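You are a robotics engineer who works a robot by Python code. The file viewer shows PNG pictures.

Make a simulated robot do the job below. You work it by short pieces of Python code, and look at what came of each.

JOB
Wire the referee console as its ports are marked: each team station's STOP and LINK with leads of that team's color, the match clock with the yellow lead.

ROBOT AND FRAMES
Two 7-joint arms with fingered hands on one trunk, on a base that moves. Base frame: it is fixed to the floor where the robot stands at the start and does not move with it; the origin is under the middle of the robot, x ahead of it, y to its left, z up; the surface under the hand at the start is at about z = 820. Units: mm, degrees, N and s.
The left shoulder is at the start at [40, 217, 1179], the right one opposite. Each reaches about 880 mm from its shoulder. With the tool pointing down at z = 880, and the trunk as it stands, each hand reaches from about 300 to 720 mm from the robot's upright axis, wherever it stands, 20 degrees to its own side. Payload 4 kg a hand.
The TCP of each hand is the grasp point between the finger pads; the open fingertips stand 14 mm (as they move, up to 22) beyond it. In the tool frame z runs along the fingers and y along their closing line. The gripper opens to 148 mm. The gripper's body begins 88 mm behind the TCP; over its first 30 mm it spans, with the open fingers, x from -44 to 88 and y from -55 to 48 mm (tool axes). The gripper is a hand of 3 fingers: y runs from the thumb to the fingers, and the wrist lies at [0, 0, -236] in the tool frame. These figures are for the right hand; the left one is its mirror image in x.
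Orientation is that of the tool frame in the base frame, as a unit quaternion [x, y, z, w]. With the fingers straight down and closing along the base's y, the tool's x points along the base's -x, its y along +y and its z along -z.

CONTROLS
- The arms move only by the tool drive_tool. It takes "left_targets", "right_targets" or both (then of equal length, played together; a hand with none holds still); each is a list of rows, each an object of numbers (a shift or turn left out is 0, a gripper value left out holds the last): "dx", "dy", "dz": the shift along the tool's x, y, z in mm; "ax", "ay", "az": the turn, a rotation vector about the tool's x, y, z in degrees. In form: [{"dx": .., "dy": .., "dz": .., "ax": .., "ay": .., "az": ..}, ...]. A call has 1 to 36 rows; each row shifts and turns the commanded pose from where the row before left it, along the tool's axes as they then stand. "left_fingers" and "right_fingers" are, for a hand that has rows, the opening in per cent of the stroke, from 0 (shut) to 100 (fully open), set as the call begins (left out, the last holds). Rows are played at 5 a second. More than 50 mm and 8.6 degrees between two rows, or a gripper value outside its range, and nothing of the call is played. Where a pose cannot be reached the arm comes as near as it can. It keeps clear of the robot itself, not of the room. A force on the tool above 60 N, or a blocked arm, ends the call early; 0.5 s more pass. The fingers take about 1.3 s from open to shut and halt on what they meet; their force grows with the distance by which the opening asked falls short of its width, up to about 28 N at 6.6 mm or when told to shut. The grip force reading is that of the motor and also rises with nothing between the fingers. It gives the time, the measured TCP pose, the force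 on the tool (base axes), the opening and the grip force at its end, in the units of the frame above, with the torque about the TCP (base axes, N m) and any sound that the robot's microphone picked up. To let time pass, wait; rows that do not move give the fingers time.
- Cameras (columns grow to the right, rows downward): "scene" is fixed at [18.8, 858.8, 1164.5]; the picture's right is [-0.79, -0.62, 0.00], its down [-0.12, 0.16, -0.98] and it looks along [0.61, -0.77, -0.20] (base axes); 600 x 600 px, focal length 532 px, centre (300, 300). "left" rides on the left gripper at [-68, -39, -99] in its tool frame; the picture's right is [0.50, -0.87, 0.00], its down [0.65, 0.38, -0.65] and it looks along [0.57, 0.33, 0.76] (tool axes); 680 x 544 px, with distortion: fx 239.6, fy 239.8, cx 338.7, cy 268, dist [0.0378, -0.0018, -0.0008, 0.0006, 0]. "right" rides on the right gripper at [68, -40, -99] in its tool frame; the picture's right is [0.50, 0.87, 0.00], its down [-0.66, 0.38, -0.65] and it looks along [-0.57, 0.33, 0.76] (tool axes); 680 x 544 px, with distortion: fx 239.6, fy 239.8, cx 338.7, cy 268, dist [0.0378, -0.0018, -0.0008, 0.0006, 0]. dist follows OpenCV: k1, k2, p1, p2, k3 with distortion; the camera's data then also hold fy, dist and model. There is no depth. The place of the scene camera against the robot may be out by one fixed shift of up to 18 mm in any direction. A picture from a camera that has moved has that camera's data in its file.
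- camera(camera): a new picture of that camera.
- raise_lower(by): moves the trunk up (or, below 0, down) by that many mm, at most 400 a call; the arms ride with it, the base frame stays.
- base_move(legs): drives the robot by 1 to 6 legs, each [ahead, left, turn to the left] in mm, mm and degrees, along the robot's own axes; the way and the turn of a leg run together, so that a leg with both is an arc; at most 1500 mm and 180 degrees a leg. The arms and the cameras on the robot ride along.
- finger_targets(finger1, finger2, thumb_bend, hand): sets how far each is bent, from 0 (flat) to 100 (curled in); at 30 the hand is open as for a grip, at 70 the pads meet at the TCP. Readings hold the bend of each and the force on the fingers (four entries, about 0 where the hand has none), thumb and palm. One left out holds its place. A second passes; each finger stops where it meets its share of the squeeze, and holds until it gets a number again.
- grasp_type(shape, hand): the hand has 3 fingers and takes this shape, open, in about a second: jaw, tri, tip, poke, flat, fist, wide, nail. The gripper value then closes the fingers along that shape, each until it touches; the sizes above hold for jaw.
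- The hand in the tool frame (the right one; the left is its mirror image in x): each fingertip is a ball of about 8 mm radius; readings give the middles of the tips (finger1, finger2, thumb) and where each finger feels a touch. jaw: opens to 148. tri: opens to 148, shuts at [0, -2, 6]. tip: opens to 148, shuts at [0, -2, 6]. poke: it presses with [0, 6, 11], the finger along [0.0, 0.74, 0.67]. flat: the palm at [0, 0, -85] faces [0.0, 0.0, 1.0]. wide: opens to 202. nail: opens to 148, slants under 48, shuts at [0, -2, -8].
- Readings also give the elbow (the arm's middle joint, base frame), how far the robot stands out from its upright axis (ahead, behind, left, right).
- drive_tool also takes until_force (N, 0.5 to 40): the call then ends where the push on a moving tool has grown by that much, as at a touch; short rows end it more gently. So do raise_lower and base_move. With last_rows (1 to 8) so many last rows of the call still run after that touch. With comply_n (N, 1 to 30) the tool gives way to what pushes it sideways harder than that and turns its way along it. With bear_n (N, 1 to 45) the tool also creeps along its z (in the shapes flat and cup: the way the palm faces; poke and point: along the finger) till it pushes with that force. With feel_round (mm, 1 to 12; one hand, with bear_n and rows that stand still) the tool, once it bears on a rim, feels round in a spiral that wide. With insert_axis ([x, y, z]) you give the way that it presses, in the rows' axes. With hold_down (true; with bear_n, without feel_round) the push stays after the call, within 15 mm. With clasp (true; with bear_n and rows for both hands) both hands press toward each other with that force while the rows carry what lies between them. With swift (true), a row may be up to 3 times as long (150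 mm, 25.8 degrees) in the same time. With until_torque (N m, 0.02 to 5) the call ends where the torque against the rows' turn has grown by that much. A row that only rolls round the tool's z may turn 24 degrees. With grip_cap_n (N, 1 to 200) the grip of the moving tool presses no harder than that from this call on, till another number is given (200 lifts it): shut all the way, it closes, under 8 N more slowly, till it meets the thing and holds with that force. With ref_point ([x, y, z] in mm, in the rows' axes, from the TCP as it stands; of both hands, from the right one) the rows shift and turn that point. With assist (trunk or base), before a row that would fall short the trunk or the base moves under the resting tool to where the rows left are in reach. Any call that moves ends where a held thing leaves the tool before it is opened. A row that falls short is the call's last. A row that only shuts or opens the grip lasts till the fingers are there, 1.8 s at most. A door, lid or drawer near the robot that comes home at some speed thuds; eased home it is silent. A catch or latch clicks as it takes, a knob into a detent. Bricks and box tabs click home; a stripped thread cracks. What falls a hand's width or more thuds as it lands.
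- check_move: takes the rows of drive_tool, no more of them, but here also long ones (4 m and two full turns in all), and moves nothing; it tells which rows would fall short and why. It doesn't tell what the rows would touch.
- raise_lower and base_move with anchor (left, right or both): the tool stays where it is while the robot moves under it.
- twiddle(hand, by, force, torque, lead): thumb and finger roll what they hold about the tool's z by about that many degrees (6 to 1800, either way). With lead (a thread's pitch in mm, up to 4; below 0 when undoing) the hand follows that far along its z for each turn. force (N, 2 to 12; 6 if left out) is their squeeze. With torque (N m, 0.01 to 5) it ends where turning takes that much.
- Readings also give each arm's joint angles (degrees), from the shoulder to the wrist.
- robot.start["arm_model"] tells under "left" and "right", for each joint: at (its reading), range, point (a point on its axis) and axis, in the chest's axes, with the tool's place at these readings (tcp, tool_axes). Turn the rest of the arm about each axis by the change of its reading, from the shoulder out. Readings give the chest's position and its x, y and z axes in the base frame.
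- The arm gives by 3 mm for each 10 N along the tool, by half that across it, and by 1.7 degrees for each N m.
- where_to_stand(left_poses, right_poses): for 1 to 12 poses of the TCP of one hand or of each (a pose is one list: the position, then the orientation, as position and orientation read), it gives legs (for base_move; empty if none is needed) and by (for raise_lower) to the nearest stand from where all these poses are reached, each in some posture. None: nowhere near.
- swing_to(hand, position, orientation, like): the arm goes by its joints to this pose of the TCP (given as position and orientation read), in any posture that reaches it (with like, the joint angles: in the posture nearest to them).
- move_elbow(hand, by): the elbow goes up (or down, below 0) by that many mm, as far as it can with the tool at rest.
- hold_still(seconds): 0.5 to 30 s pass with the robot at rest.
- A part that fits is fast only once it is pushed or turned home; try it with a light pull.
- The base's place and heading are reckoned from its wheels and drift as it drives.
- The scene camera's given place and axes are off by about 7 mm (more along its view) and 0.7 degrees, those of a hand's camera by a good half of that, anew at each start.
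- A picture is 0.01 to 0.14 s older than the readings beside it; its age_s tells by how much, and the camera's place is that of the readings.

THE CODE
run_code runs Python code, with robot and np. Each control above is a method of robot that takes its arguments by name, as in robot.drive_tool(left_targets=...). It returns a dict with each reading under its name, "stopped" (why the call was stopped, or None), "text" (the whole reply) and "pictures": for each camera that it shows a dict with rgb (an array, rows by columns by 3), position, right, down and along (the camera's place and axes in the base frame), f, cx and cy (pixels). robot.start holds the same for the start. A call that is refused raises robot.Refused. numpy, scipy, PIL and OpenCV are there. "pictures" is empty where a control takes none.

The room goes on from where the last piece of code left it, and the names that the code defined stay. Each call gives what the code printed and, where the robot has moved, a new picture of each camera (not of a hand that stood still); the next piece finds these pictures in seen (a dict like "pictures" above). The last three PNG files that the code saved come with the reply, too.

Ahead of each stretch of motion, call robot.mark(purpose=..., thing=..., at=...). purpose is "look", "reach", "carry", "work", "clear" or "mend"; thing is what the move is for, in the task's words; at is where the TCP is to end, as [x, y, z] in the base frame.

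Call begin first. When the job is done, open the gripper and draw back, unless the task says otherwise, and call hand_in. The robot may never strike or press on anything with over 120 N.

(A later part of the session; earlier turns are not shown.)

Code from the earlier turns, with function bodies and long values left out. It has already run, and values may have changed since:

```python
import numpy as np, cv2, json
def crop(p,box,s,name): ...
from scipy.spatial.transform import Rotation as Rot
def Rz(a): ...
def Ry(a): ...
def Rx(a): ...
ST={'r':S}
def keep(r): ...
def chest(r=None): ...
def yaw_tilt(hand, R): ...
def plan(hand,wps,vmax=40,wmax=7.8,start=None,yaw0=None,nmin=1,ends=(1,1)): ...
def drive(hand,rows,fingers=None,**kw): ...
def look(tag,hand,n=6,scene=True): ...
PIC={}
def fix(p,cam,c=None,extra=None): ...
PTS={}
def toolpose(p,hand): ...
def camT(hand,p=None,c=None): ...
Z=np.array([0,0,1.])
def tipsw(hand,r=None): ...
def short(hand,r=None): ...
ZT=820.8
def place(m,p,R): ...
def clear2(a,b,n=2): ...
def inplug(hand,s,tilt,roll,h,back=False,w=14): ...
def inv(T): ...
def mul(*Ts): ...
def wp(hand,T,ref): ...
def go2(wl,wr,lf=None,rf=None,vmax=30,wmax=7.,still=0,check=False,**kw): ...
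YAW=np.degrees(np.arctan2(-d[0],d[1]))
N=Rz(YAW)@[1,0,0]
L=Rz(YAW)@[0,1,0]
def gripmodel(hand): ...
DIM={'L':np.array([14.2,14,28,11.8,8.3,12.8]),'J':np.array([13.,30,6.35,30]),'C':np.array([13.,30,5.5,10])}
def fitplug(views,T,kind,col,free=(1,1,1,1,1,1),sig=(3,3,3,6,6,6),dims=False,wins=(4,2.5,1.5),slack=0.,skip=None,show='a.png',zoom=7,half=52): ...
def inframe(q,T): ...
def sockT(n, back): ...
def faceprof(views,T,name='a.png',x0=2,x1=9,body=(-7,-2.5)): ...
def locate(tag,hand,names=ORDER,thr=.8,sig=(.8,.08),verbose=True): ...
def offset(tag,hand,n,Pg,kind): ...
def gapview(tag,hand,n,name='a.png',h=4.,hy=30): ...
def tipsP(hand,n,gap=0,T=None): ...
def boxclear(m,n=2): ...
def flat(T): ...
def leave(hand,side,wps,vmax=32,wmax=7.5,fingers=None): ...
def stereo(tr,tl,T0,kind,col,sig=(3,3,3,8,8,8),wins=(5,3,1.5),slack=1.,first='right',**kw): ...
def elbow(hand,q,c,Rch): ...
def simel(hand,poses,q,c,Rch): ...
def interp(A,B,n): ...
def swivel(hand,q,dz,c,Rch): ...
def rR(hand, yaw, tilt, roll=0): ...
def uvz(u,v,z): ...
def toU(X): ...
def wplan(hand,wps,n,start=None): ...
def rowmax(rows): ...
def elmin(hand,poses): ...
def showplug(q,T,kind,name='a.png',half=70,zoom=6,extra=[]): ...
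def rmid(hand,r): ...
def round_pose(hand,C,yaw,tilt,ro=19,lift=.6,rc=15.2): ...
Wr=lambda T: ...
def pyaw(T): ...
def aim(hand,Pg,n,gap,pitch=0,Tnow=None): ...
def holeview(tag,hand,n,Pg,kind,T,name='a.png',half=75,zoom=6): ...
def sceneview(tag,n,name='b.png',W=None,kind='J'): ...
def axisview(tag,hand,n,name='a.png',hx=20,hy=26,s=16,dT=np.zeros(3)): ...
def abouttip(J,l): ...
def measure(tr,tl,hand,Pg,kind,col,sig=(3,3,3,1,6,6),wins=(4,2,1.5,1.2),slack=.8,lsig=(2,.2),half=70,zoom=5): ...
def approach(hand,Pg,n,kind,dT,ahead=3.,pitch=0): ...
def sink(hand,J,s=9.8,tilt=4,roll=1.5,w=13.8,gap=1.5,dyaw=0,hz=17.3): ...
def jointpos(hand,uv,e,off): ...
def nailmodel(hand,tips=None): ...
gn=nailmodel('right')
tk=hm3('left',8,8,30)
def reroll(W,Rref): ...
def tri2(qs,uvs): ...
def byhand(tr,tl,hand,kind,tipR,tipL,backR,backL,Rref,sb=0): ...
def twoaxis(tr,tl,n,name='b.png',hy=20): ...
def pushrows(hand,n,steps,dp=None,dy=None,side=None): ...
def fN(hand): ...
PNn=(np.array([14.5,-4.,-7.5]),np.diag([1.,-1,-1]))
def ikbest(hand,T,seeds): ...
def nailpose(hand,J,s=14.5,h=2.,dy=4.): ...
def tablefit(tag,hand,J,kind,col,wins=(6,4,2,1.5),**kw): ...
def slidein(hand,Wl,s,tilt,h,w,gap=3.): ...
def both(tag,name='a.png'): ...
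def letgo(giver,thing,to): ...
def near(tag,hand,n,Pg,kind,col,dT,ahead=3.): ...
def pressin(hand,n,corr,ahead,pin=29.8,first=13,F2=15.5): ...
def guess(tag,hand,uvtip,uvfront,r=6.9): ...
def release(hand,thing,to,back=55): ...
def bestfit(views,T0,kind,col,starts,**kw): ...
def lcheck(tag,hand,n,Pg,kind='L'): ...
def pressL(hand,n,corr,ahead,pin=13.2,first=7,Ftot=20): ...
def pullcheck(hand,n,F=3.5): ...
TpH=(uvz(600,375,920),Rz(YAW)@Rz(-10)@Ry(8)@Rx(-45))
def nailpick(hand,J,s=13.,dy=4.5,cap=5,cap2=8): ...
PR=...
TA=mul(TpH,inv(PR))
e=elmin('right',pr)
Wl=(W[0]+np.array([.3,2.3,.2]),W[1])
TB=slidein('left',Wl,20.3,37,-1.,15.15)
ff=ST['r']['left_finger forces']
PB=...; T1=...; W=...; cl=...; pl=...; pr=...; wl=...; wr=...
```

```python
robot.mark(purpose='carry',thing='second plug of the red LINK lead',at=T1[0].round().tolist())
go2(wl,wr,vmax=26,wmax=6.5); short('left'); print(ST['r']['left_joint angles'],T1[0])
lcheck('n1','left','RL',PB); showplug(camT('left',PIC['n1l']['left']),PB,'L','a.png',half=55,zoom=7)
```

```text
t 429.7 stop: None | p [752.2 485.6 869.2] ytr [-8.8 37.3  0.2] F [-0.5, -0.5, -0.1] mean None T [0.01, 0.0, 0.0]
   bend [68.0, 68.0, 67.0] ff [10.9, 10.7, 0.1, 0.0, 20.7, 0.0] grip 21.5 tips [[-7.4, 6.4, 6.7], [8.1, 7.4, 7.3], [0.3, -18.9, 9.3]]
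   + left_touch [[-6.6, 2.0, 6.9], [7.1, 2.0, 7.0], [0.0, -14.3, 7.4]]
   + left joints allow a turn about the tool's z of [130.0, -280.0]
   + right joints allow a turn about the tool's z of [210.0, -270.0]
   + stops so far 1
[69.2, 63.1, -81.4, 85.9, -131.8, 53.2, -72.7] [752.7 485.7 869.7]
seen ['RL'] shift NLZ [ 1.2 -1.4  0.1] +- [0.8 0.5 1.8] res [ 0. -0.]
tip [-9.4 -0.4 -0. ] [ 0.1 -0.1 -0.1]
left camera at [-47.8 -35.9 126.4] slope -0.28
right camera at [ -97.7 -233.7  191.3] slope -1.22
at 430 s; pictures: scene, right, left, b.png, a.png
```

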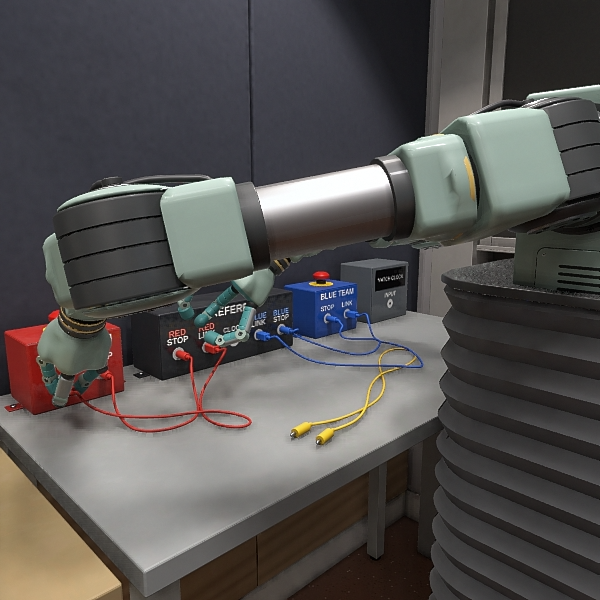

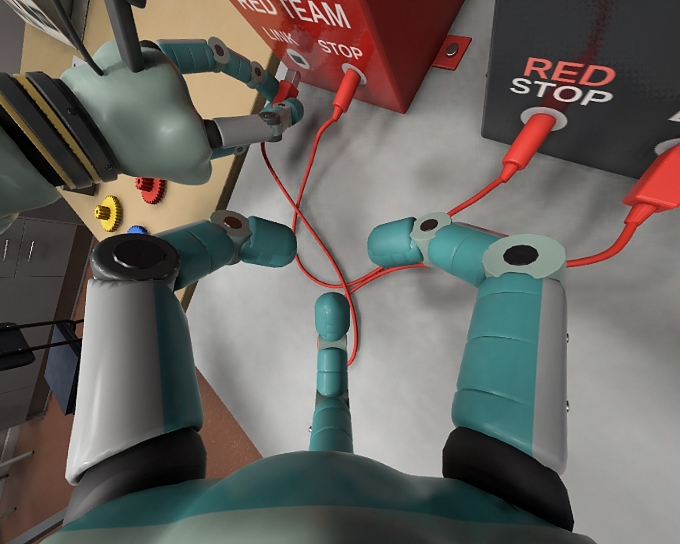

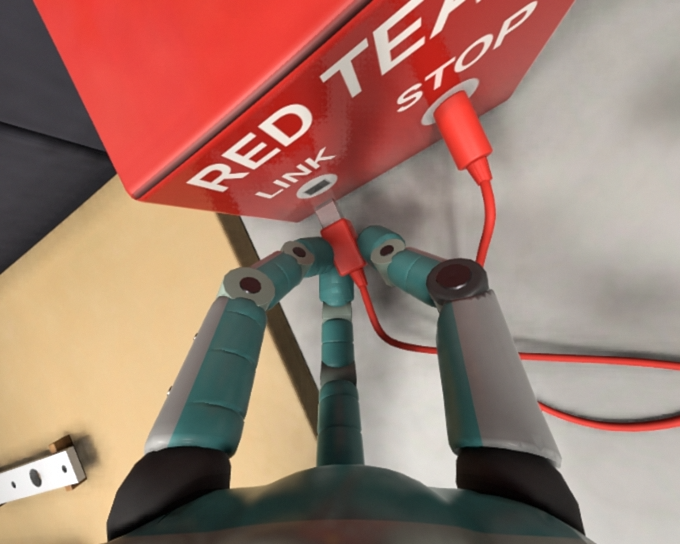

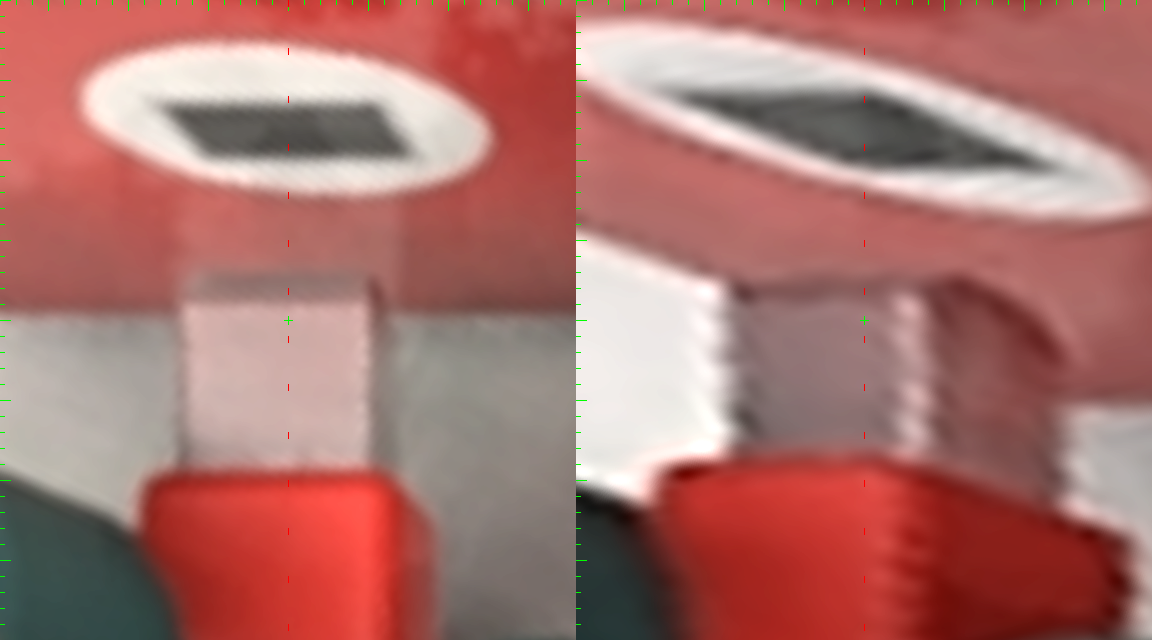

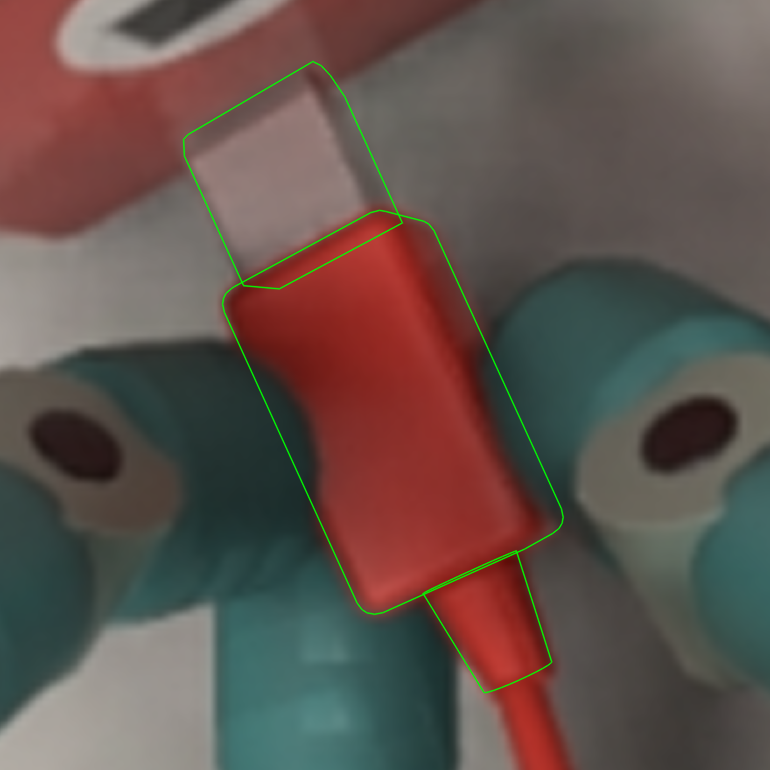

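```python
robot.mark(purpose='work',thing='second plug of the red LINK lead into the red station LINK port',at=mul(sockT('RL',0),inv(PB))[0].round().tolist())
corr=.4*L+1.5*Z
drive('left',pushrows('left','RL',[3,2.7,1.7],side=[corr*.5,corr*.4,corr*.1])+[dict(dx=0.)]); fN('left'); lcheck('n2','left','RL',PB)
```

```text
t 430.6 stop None at [688.  582.5 869.8] F(NLZ) [ 0.  -0.3 -0.1] ff [10.9, 10.7, 0.1, 0.0, 20.8, 0.0]
tip [-2.1  0.6  1.6] [ 0.1 -0.2 -0. ]
left camera at [-40.7 -35.1 128.1] slope -0.27
right camera at [ -98.7 -234.5  189.5] slope -1.24
at 431 s; pictures: scene, left, b.png
```

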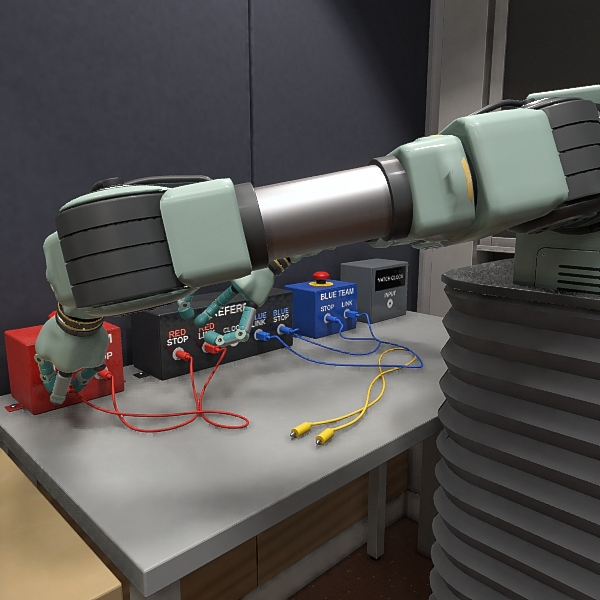

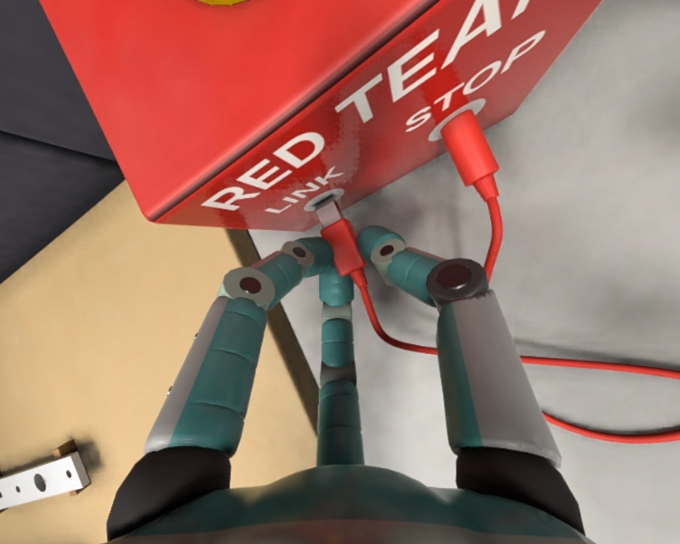

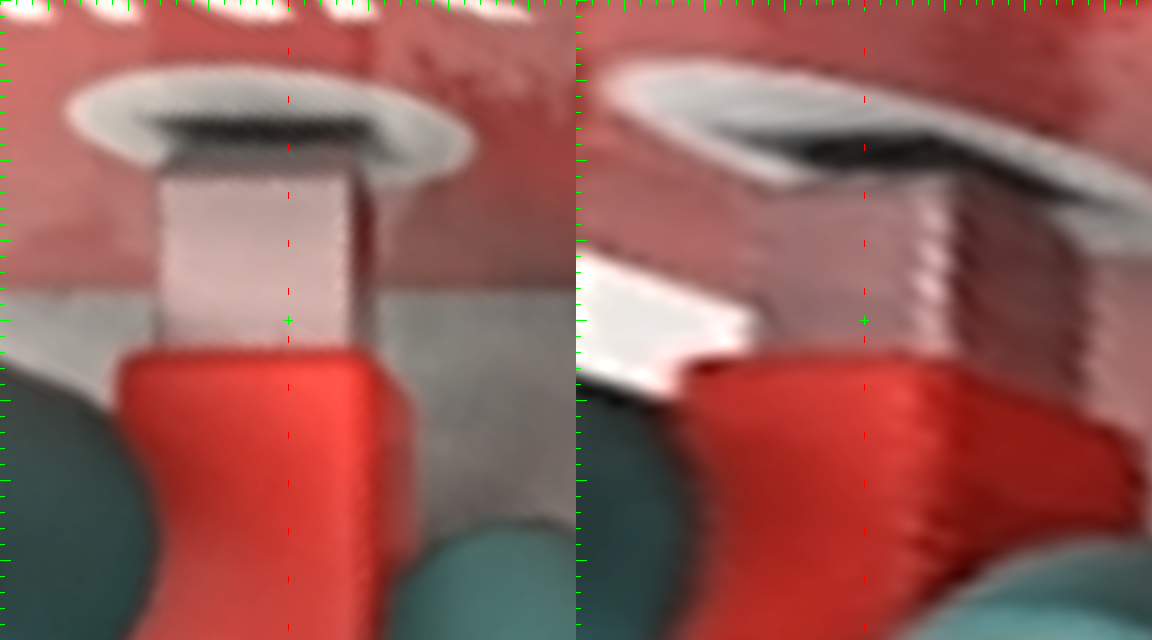

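```python
ok=pressL('left','RL',np.zeros(3),1.6,Ftot=23); lcheck('n3','left','RL',PB)
```

```text
t 432.4 stop None at [694.8 582.6 870.3] F(NLZ) [-2.9 -2.1  0.9] ff [11.1, 10.6, 0.0, 0.0, 21.8, 0.0]
moved [6.7 0.1 0.5]
t 434.5 stop None at [705.1 583.9 869.8] F(NLZ) [-21.9  -2.9   3. ] ff [11.9, 12.7, 0.0, 0.0, 25.6, 0.0] snap
moved [17.1  1.4  0. ]
tip [14.9  1.6  0.5] [ 0.   0.6 -0.2]
left camera at [-22.  -33.8 127.5] slope -0.26
right camera at [-101.  -232.8  192.6] slope -1.21
at 435 s; pictures: scene, left, b.png
```

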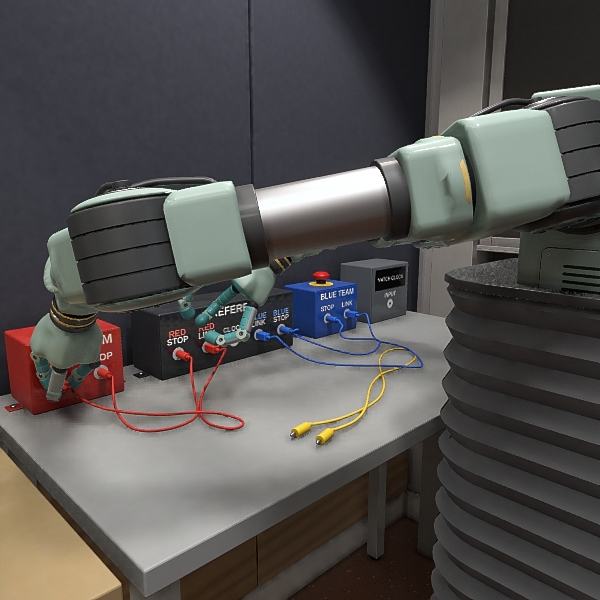

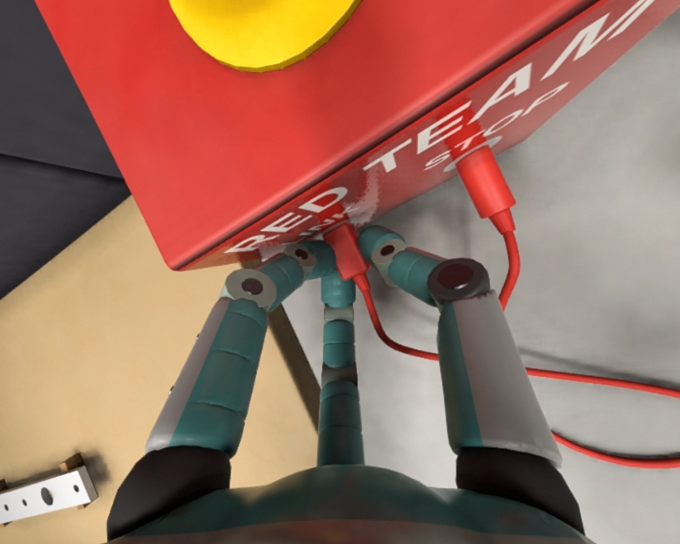

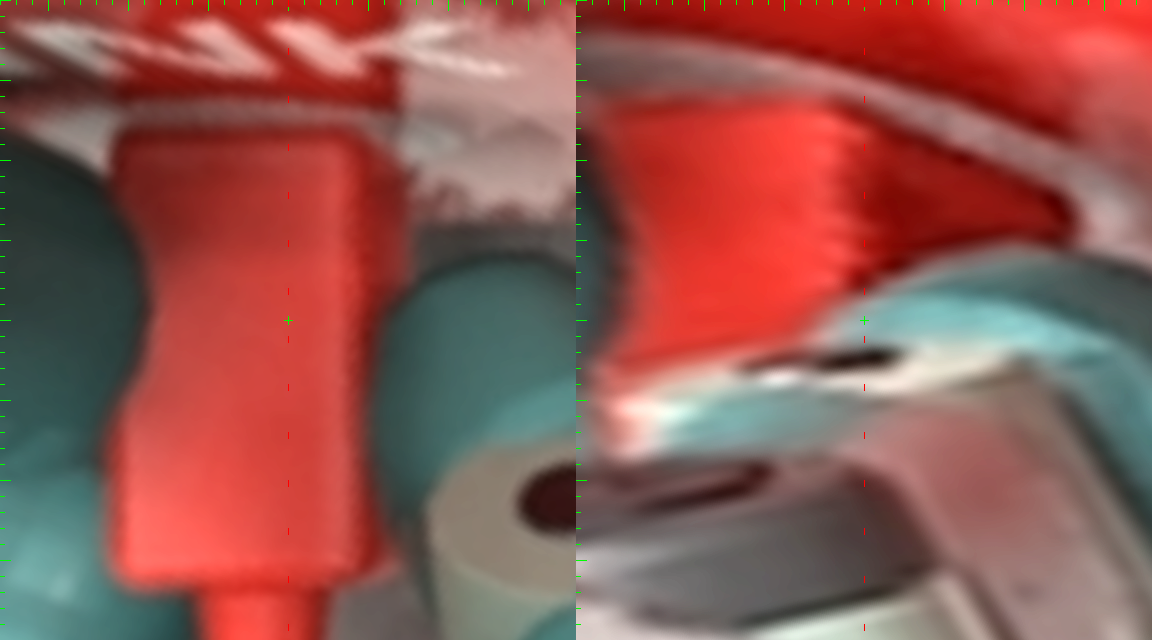

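```python
pullcheck('left','RL',F=4.5); lcheck('n4','left','RL',PB)
DIM['C']=np.array([13.,26,5.5,10]); 
def yguess(tag,hand,uvtip,uvback,l=36,r=6.5):
    J_=guess(tag,hand,uvtip,uvback,r); return (J_[0]+J_[1][:,0]*DIM['C'][1],J_[1])
crop(PIC['h18l']['left'],(360,315,440,395),10,'a.png'); crop(PIC['h19l']['left'],(375,385,455,465),10,'c.png')
```

```text
pressed with 21.9
t 436.3 stop None at [702.6 583.3 869.9] F(NLZ) [2.7 1.1 0.6] ff [11.1, 12.5, 0.0, 0.1, 21.5, 0.0]
tip [11.7  1.   1.8] [ 0.1 -0.2 -0. ]
left camera at [-27.  -34.7 128.2] slope -0.27
right camera at [ -97.8 -232.7  190.7] slope -1.22
at 436 s; pictures: scene, b.png, a.png, c.png
```

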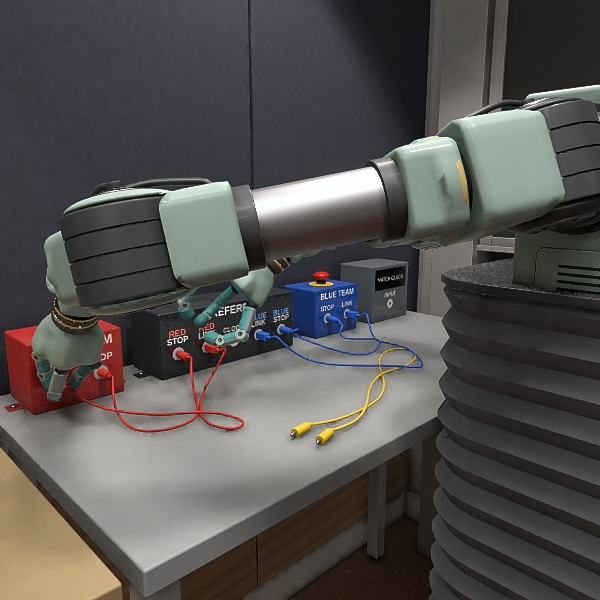

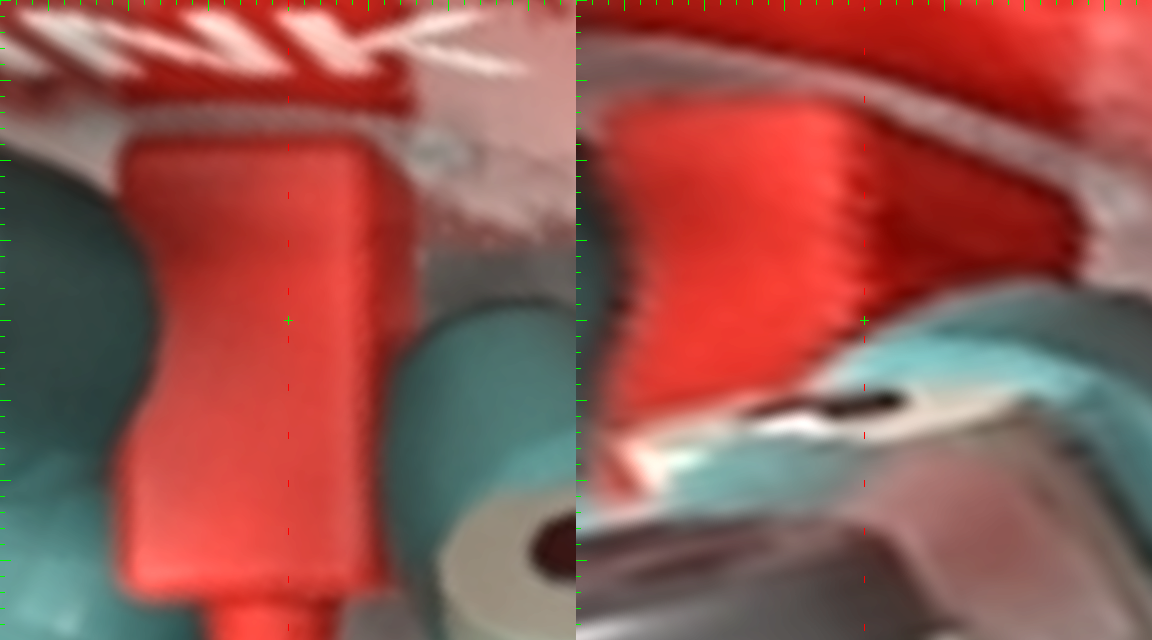

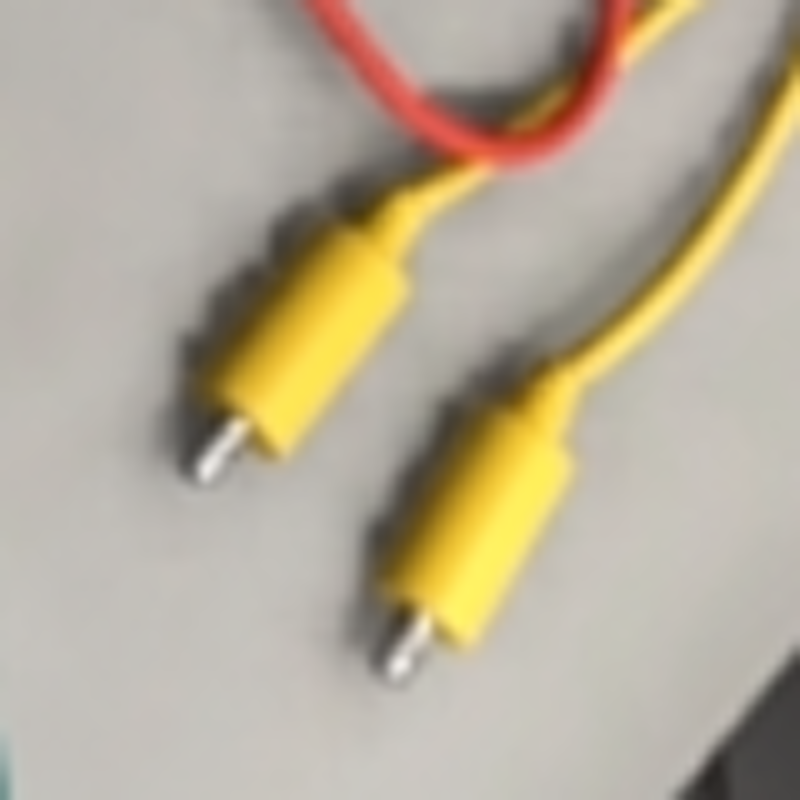

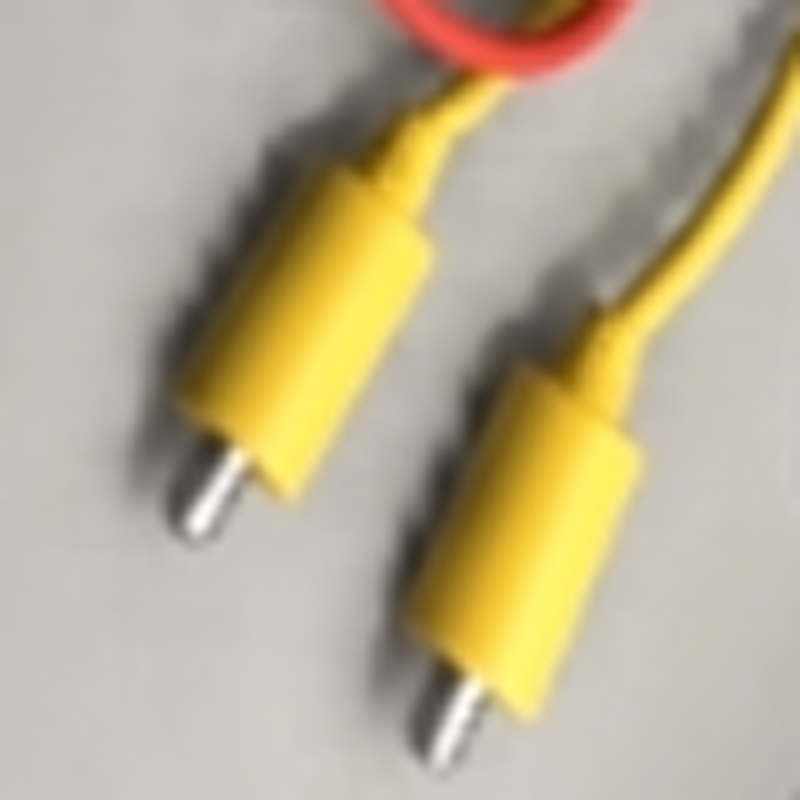

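```python
YJ={}
for nm,tip,fr in(('near',(418.3,462),(421.5,451.5)),('far',(393.5,439),(398.3,429.5))):
    J_=guess('h19l','left',tip,fr,6.5); b=guess('h19l','left',fr,(433.5,425) if nm=='near' else (412.5,404.5),6.5); J_=(J_[0],b[1]); print(nm,J_[0],pyaw(J_),np.linalg.norm(J_[0]-b[0]))
    DIM['C']=np.array([13.5,28,5.5,10])
    J_,d=fitplug([fix(PIC['h19l']['left'],'left'),fix(PIC['h18l']['left'],'left')],J_,'C',3,free=(1,1,0,0,0,1),sig=(4,4,1,1,1,6),wins=(3,2,1.5),dims=True,slack=1.,half=30,zoom=10,show='a.png' if nm=='near' else 'b.png'); YJ[nm]=J_; print(J_[0],toU(J_[0]),pyaw(J_))
c,Rch=chest(); qr=np.array(ST['r']['right_joint angles'])
Pn_,Rn_=nailpose('right',YJ['near'],13)
wr=[(uvz(480,380,920),45,10,20),(Pn_+48*Z,pyaw(YJ['near']),0,0),(Pn_-3*Z,pyaw(YJ['near']),0,0)]
pr,rr=plan('right',wr,30,7); print(elmin('right',pr)[1:]); print(robot.check_move(right_targets=rr)['text'])
```

```text
near [403.4 317.4 827.3] 95.67603578412884 28.58509851522835
fit n [70, 47] rms px 0.57 d [ 0.2 -1.8 -0.   0.   0.   1.7] +- [0.2 0.1 0.  0.  0.  0.5] dims [15.9 27.6  4.6 10. ] shift [[-0.8  1.5  0.6]]
[405.2 317.8 827.3] [358.9 369.3 827.3] 97.39966720878117
far [443.3 321.2 827.3] 92.33699896794171 28.17098230959805
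fit n [66, 52] rms px 0.74 d [ 0.6 -1.8 -0.  -0.  -0.  -1.3] +- [0.2 0.2 0.  0.  0.  0.5] dims [15.4 27.5  5.   9.6] shift [[-1.2  1.4  0.2]]
[445.  321.9 827.3] [397.8 378.7 827.3] 90.988273299571
(array([  81.,  -23., -105.,   80., -124.,   92., -118.]), np.float64(0.0), 0)
every row is in reach
right fingertips at the last pose, as now bent (base frame): [[421.0, 331.0, 827.0], [427.0, 283.0, 827.0], [382.0, 302.0, 827.0]]
at 436 s; pictures: scene, a.png, b.png
```

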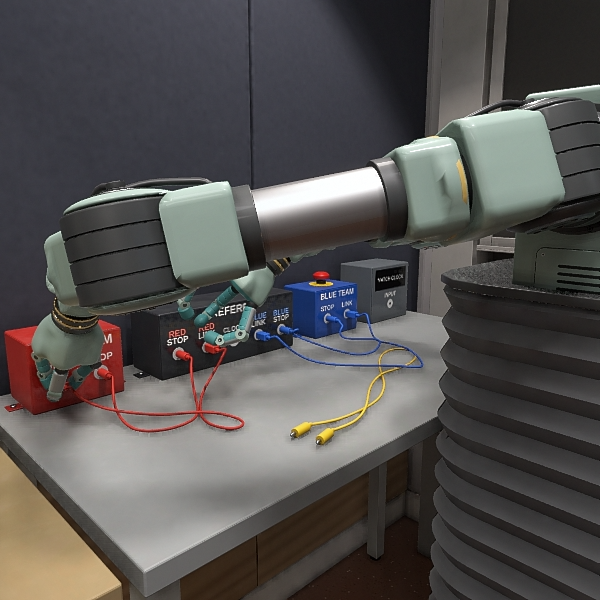

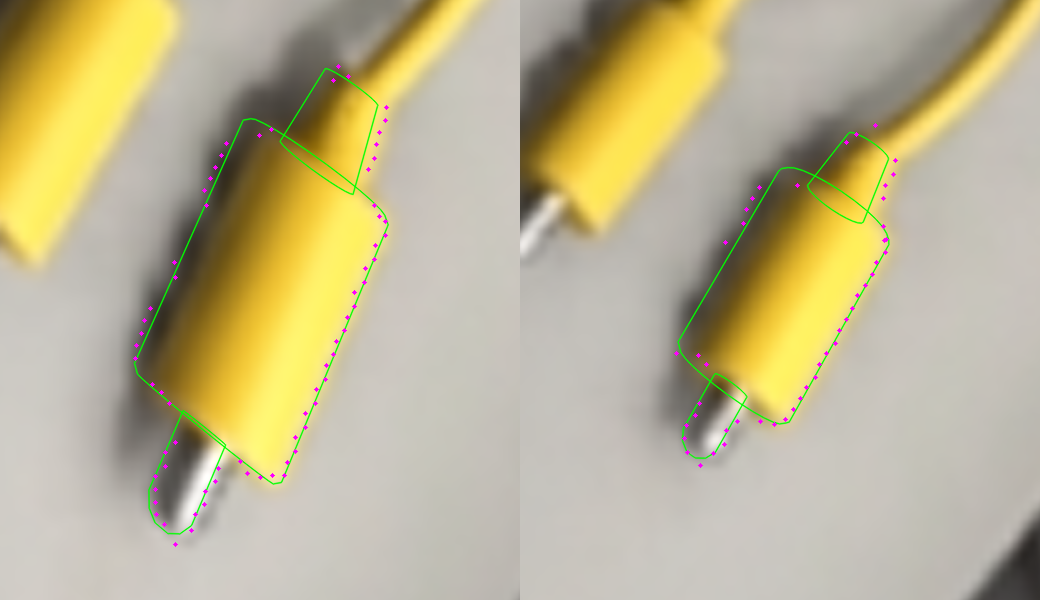

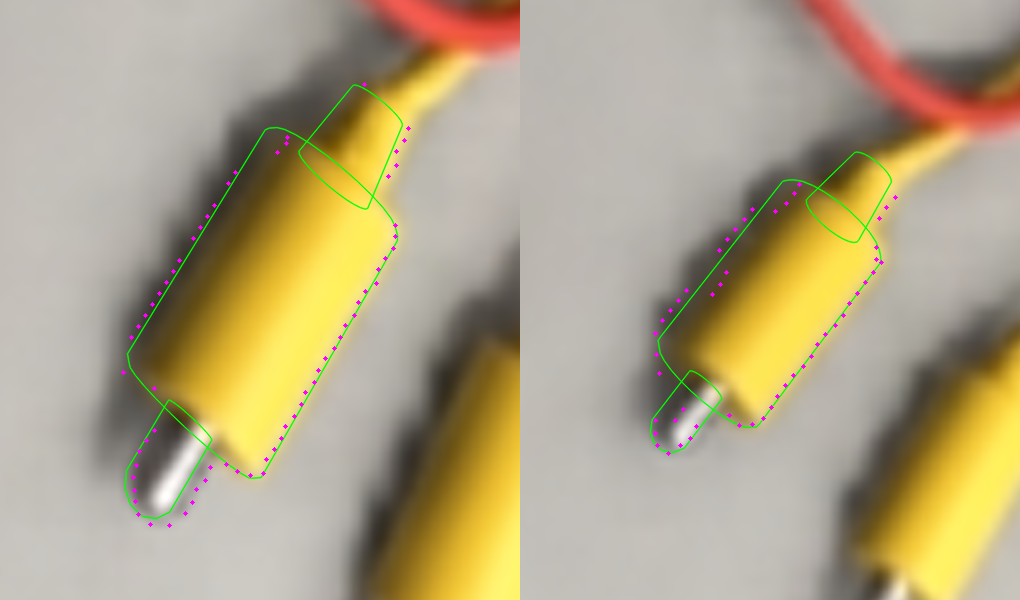

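```python
DIM['C']=np.array([13.8,27.6,5.3,10]); J=(np.array([404.2,317.6,ZT+6.9]),Rz(97)); Pn_,Rn_=nailpose('right',J,12.8)
ps,rr=plan('right',[(uvz(480,380,920),45,10,20),(Pn_+48*Z,97,0,0),(Pn_-5*Z+[0,15,0],97,0,0)],30,7); t=robot.check_move(right_targets=rr)['text']; print(t)
if t.startswith('every'):
    release('left','second plug of the red LINK lead',uvz(620,570,960))
    wl=[(uvz(615,560,975),-10,28,-25)]; wr=[(uvz(480,380,925),45,10,20),(Pn_+48*Z,97,0,0)]
    pl,pr=go2(wl,wr,vmax=30,wmax=7.5,check=True); cl=[clear2(place(gn,*a),place(tk,*b),1)[0][1] for a,b in zip(pr,pl)]; print(min(cl))
    if min(cl)>40:
        robot.mark(purpose='reach',thing='first plug of the yellow lead',at=Pn_.round().tolist())
        go2(wl,wr,rf=18,vmax=30,wmax=7.5); short('right'); print(ST['r']['right_joint angles'],Pn_)
        look('p11r','right'); J,d=tablefit('p11r','right',J,'C',3,wins=(5,3,1.5),dims=True); print(J[0],pyaw(J))
```

```text
every row is in reach
right fingertips at the last pose, as now bent (base frame): [[420.0, 346.0, 825.0], [426.0, 298.0, 825.0], [381.0, 317.0, 825.0]]
t 438.2 stop None at [703.5 584.5 870.6] F(NLZ) [0.1 1.9 0.2] ff [2.2, 0.0, 0.0, 0.0, 0.0, 0.0]
t 439.9 stop None at [669.9 588.7 914.3] F(NLZ) [ 0.  -0.2  0.6] ff [0.0, 0.1, 0.0, 0.0, 0.0, 0.0]
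17 every row is in reach
left fingertips at the last pose, as now bent (base frame): [[696.0, 475.0, 971.0], [675.0, 475.0, 961.0], [681.0, 443.0, 982.0]]
right fingertips at the last pose, as now bent (base frame): [[421.0, 331.0, 878.0], [426.0, 283.0, 878.0], [382.0, 302.0, 878.0]]
111.4
t 443.7 stop: None | p [408.6 305.5 870.3] ytr [96.8  0.4  0.1] F [-0.2, -0.5, -0.2] mean None T [0.01, -0.02, -0.03]
   bend [68.0, 68.0, 56.0] ff [0.1, 0.0, 0.0, 0.0, 0.0, 0.0] grip 0.0 tips [[20.0, 11.0, -7.4], [-17.9, 11.1, -7.7], [-0.7, -22.3, -8.2]]
   + left joints allow a turn about the tool's z of [70.0, -270.0]
   + right joints allow a turn about the tool's z of [310.0, -50.0]
   + stops so far 1
[91.2, -23.1, -104.7, 84.9, -113.9, 88.6, -113.3] [409.7 305.4 822.8]
fit n [93] rms px 0.33 d [2.3 1.8 0.  0.  0.  0.1] +- [0.2 0.1 0.  0.  0.  0.2] dims [13.  28.9  5.4  8.5]
[402.2 319.7 827.7] 97.10768408091688
at 444 s; pictures: scene, right, left, a.png
```

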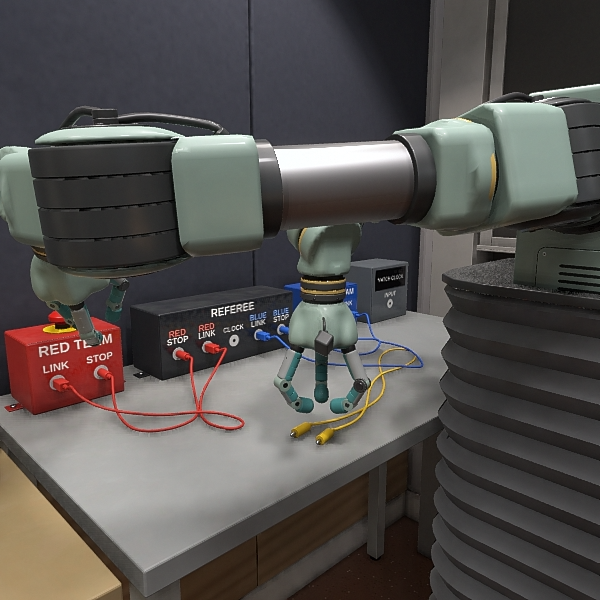

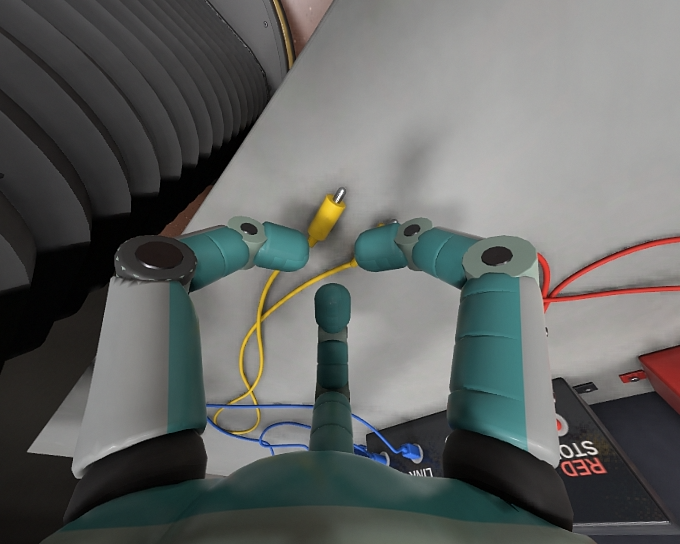

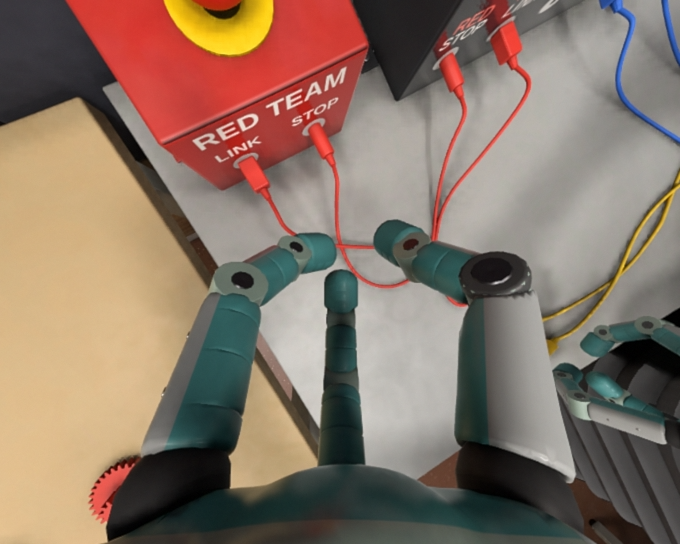

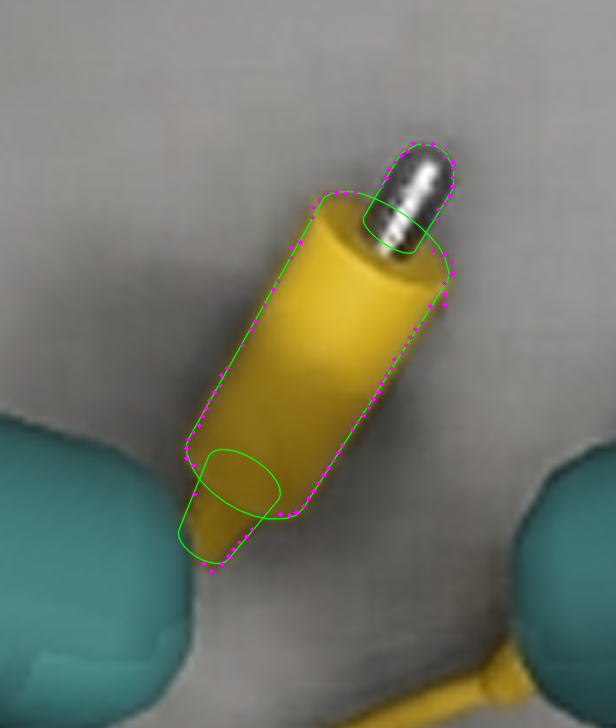

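```python
DIM['C']=np.array([13.0,28.9,5.4,8.8])
nailpick('right',J,s=13.3,dy=4.3)
look('p12r','right',scene=False); vq=[camT('right',PIC['p12r']['right'])]
PR=bestfit(vq,(np.array([12,-4.,-7.]),PNn[1]),'C',3,[(x,y,0,0,a) for x in(-2,0,2) for y in(-1,1) for a in(4,0,-4)],free=(1,1,1,0,1,1),sig=(1.5,1,1,1,3,3),wins=(2.5,1.5)); print(PR[0],PR[1][:,0]*57.3)
showplug(vq[0],PR,'C','a.png',half=55,zoom=7)
```

```text
t 446.2 stop None at [364.9 358.2 820.2] F(NLZ) [0.  0.  0.8] ff [0.7, 1.0, 0.0, 0.0, 0.2, 0.1]
height -0.599999999999909 [[  4.  -16.4   0.9]
 [-32.2 -16.3   0. ]
 [-15.3  16.5   0.6]]
t 447.9 stop None at [364.6 358.  819.3] F(NLZ) [-0.2 -0.1  2.3] ff [4.0, 1.8, 0.1, 0.0, 6.2, 0.0]
t 448.9 stop: None | p [409.7 306.7 841.9] ytr [97.3  0.1 -0.1] F [-0.5, 0.6, 0.2] mean None T [-0.01, -0.02, 0.01]
   bend [72.0, 73.0, 58.0] ff [4.5, 2.2, 0.1, 0.1, 5.4, 0.0] grip 5.2 tips [[12.3, 9.0, -9.1], [-9.4, 6.7, -9.9], [0.5, -17.3, -7.8]]
   + right_touch [[8.5, 4.4, -8.1], [-8.5, 0.6, -8.8], [-0.8, -11.8, -8.1]]
   + right joints allow a turn about the tool's z of [310.0, -50.0]
   + stops so far 1
[(15, '0.45'), (51, '0.87'), (41, '0.89'), (37, '0.92'), (36, '0.91'), (29, '0.83'), (26, '0.81'), (31, '0.9'), (39, '1.04'), (31, '0.93'), (30, '0.93'), (23, '0.82'), (31, '0.99'), (30, '1.06'), (27, '1.04'), (17, '0.86'), (22, '1.0'), (19, '0.94')]
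[ 12.2  -4.9 -12.5] [57.3  2.3 -0.5]
at 449 s; pictures: scene, right, a.png
```

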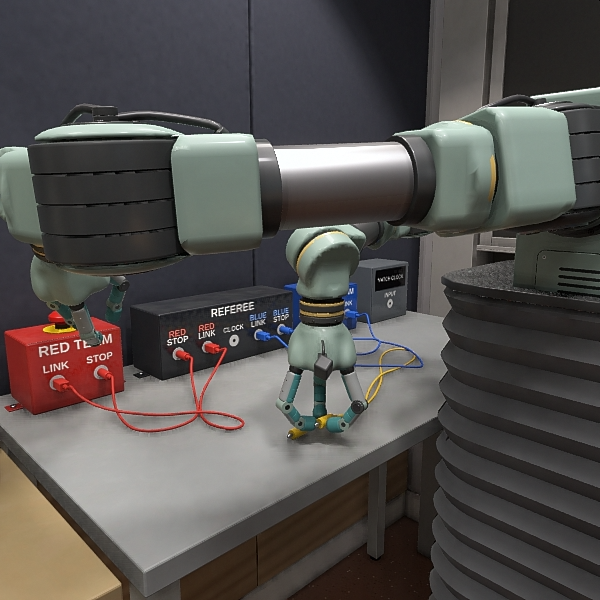

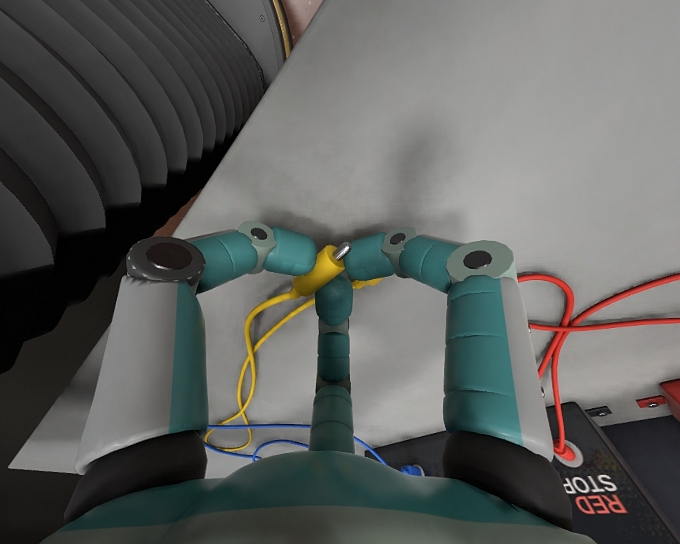

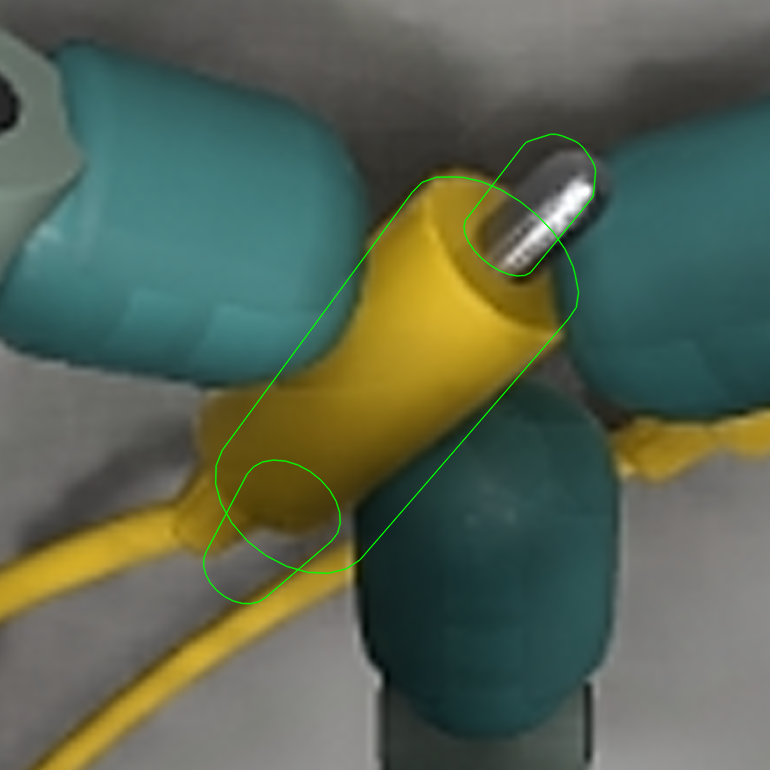

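```python
PR=bestfit(vq,(np.array([8,-2.,-7.]),PNn[1]),'C',3,[(x,y,0,0,a) for x in(-1,1) for y in(-1,1) for a in(-10,-14,-18)],free=(1,1,1,0,1,1),sig=(1.5,1,1,1,3,3),wins=(2.5,1.5)); print(PR[0],PR[1][:,0]*57.3)
showplug(vq[0],PR,'C','a.png',half=55,zoom=7)
PR=reroll(PR,PNn[1]); gn2=nailmodel('right'); print((np.array(ST['r']['right_fingertips'])-PR[0])@PR[1])
for rollg in (90,97,104):
    g=place(gn2,*mul((np.zeros(3),Rx(rollg)),inv(PR)))
    for s,h in ((20.5,-1.5),(21,-.5)): print(rollg,s,h,clear2(g,place(hm3('left',8,8,15),*inplug('left',s,35,0,h,w=13.)),4))
```

```text
[(56, '0.35'), (50, '0.42'), (50, '0.45'), (52, '0.47'), (53, '0.48'), (51, '0.49'), (50, '0.52'), (52, '0.54'), (41, '0.71'), (42, '0.8'), (42, '0.84'), (38, '0.82')]
[ 11.2  -3.7 -11.1] [55.9 12.5 -2.8]
[[  3.7 -12.1  -2.2]
 [-17.9 -14.6  -0.3]
 [-13.6  11.   -2.7]]
90 20.5 -1.5 [(('thnail', 'f-0'), -4.6), (('th_0', 'f-0'), -2.2), (('f2_0', 'thnail'), 0.6), (('f2_0', 'f+nail'), 1.1)]
90 21 -0.5 [(('thnail', 'f-0'), -4.4), (('th_0', 'f-0'), -2.5), (('f2_0', 'thnail'), 1.2), (('f2_0', 'f+nail'), 1.6)]
97 20.5 -1.5 [(('thnail', 'f-0'), -3.4), (('th_0', 'f-0'), -0.9), (('f2_0', 'f+nail'), -0.4), (('f2_0', 'thnail'), 2.1)]
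97 21 -0.5 [(('thnail', 'f-0'), -3.8), (('th_0', 'f-0'), -1.1), (('f2_0', 'f+nail'), 0.1), (('th_0', 'th0'), 2.2)]
104 20.5 -1.5 [(('thnail', 'f-0'), -2.1), (('f2_0', 'f+nail'), -1.8), (('th_0', 'f-0'), 0.5), (('f2_0', 'f+0'), 0.9)]
104 21 -0.5 [(('thnail', 'f-0'), -2.7), (('f2_0', 'f+nail'), -1.2), (('th_0', 'f-0'), 0.2), (('th_0', 'th0'), 1.6)]
at 449 s; pictures: a.png
```

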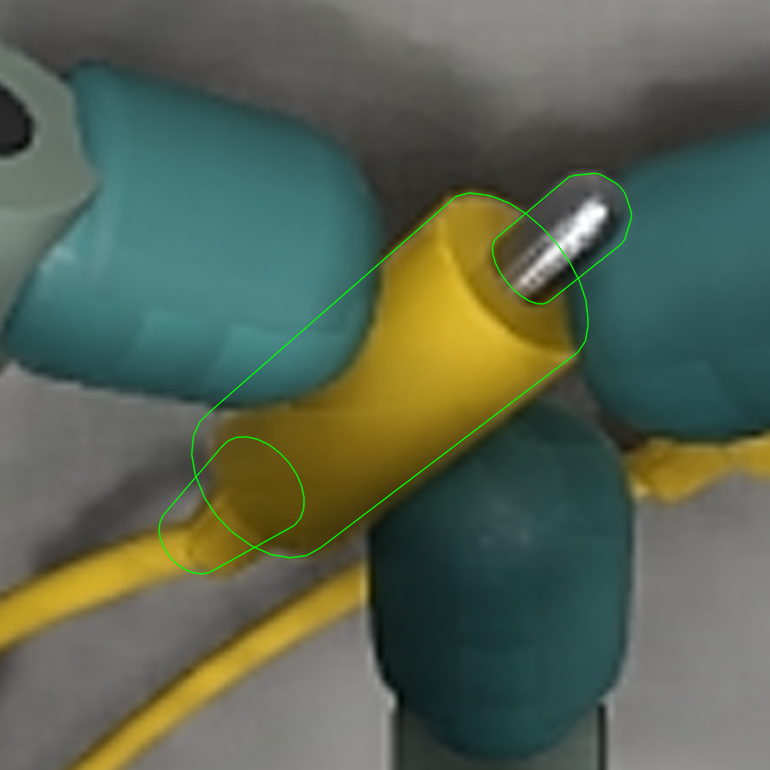

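```python
PR=fitplug(vq,(np.array([8.8,-2.2,-7.6]),PNn[1]@Rz(-13)),'C',3,free=(1,1,1,0,1,1),sig=(1.5,1,.2,1,2,3),wins=(2.5,1.5),show=None); PR=reroll(PR,PNn[1]); print(PR[0],PR[1][:,0]*57.3)
TpH=(uvz(600,215,915),Rz(YAW)@Rz(-10)@Ry(8)@Rx(-48)); TA=mul(TpH,(np.zeros(3),Rx(97)),inv(PR)); TB=mul(TpH,inplug('left',20.5,35,0,-1.5,w=13.)); print(np.array(yaw_tilt('right',TA[1])))
wr=[(uvz(400,325,890),80,0,3),(uvz(490,245,925),35,0,22),wp('right',TA,0)]; wl=[(uvz(590,470,985),-10,27,-35),wp('left',(TB[0]-70*TB[1][:,2],TB[1]),0)]
pl,pr=go2(wl,wr,vmax=28,wmax=7,check=True); cl=[clear2(place(gn,*a),place(tk,*b),1)[0][1] for a,b in zip(pr,pl)]; e=elmin('right',pr); print(cl,e[1:],elmin('left',pl)[1:],min(boxclear(place(gn,*a))[0] for a in pr))
if min(cl)>20 and e[2]<1:
    robot.mark(purpose='carry',thing='first plug of the yellow lead',at=TA[0].round().tolist())
    keep(robot.finger_targets(finger1=70,finger2=70,thumb_bend=58,hand='left'))
    go2(wl,wr,vmax=28,wmax=7); short('right')
    look('h21r','right'); look('h21l','left',scene=False)
    W=stereo('h21r','h21l',mul(toolpose(PIC['h21r']['right'],'right'),PR),'C',3,wins=(2.5,2,1.5),sig=(2,2,2,4,4,4))
```

```text
fit n [53] rms px 0.54 d [ 0.4  0.2  0.1  0.  -1.6  2.2] +- [0.2 0.1 0.2 0.  0.4 0.3]
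[ 9.2 -2.3 -7.7] [56.3 10.7 -1.6]
[-10.4  -1.3  49.8]
19 every row is in reach
left fingertips at the last pose, as now bent (base frame): [[594.0, 201.0, 952.0], [572.0, 198.0, 945.0], [581.0, 176.0, 974.0]]
right fingertips at the last pose, as now bent (base frame): [[624.0, 124.0, 908.0], [603.0, 128.0, 911.0], [615.0, 143.0, 928.0]]
[195.9, 180.3, 168.6, 155.6, 133.3, 116.1, 103.8, 87.2, 74.7, 65.8, 60.4, 62.7, 69.7, 63.9, 47.4, 34.6, 27.1, 25.2, 28.1] (array([  59.,   17.,  -59.,   82., -114.,   76.,  -60.]), np.float64(0.0), 2) (array([  68.,   60.,  -76.,  118., -109.,   47.,  -38.]), np.float64(0.0), 26) (68.3, 'con', 'cam')
t 454.0 stop: None | p [614.  138.8 909.6] ytr [-10.6  -1.3  49.4] F [-0.5, -1.0, -0.5] mean None T [0.04, -0.01, -0.02]
   bend [72.0, 73.0, 58.0] ff [4.0, 2.3, 0.0, 0.0, 5.2, 0.0] grip 5.3 tips [[12.3, 9.0, -9.1], [-9.4, 6.7, -9.9], [0.5, -17.3, -7.8]]
   + right_touch [[7.9, 3.8, -7.7], [-9.5, -0.6, -7.0], [-1.0, -11.9, -7.6]]
   + left joints allow a turn about the tool's z of [140.0, -260.0]
   + right joints allow a turn about the tool's z of [260.0, -110.0]
   + stops so far 1
fit n [65, 23] rms px 0.6 d [ 1.7  1.6  3.3  2.6 -2.6  0.9] +- [0.3 0.2 0.5 4.1 0.4 0.3] shift [[ 0.3  5.6 -0.2]]
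at 454 s; pictures: scene, right, left, a.png
```

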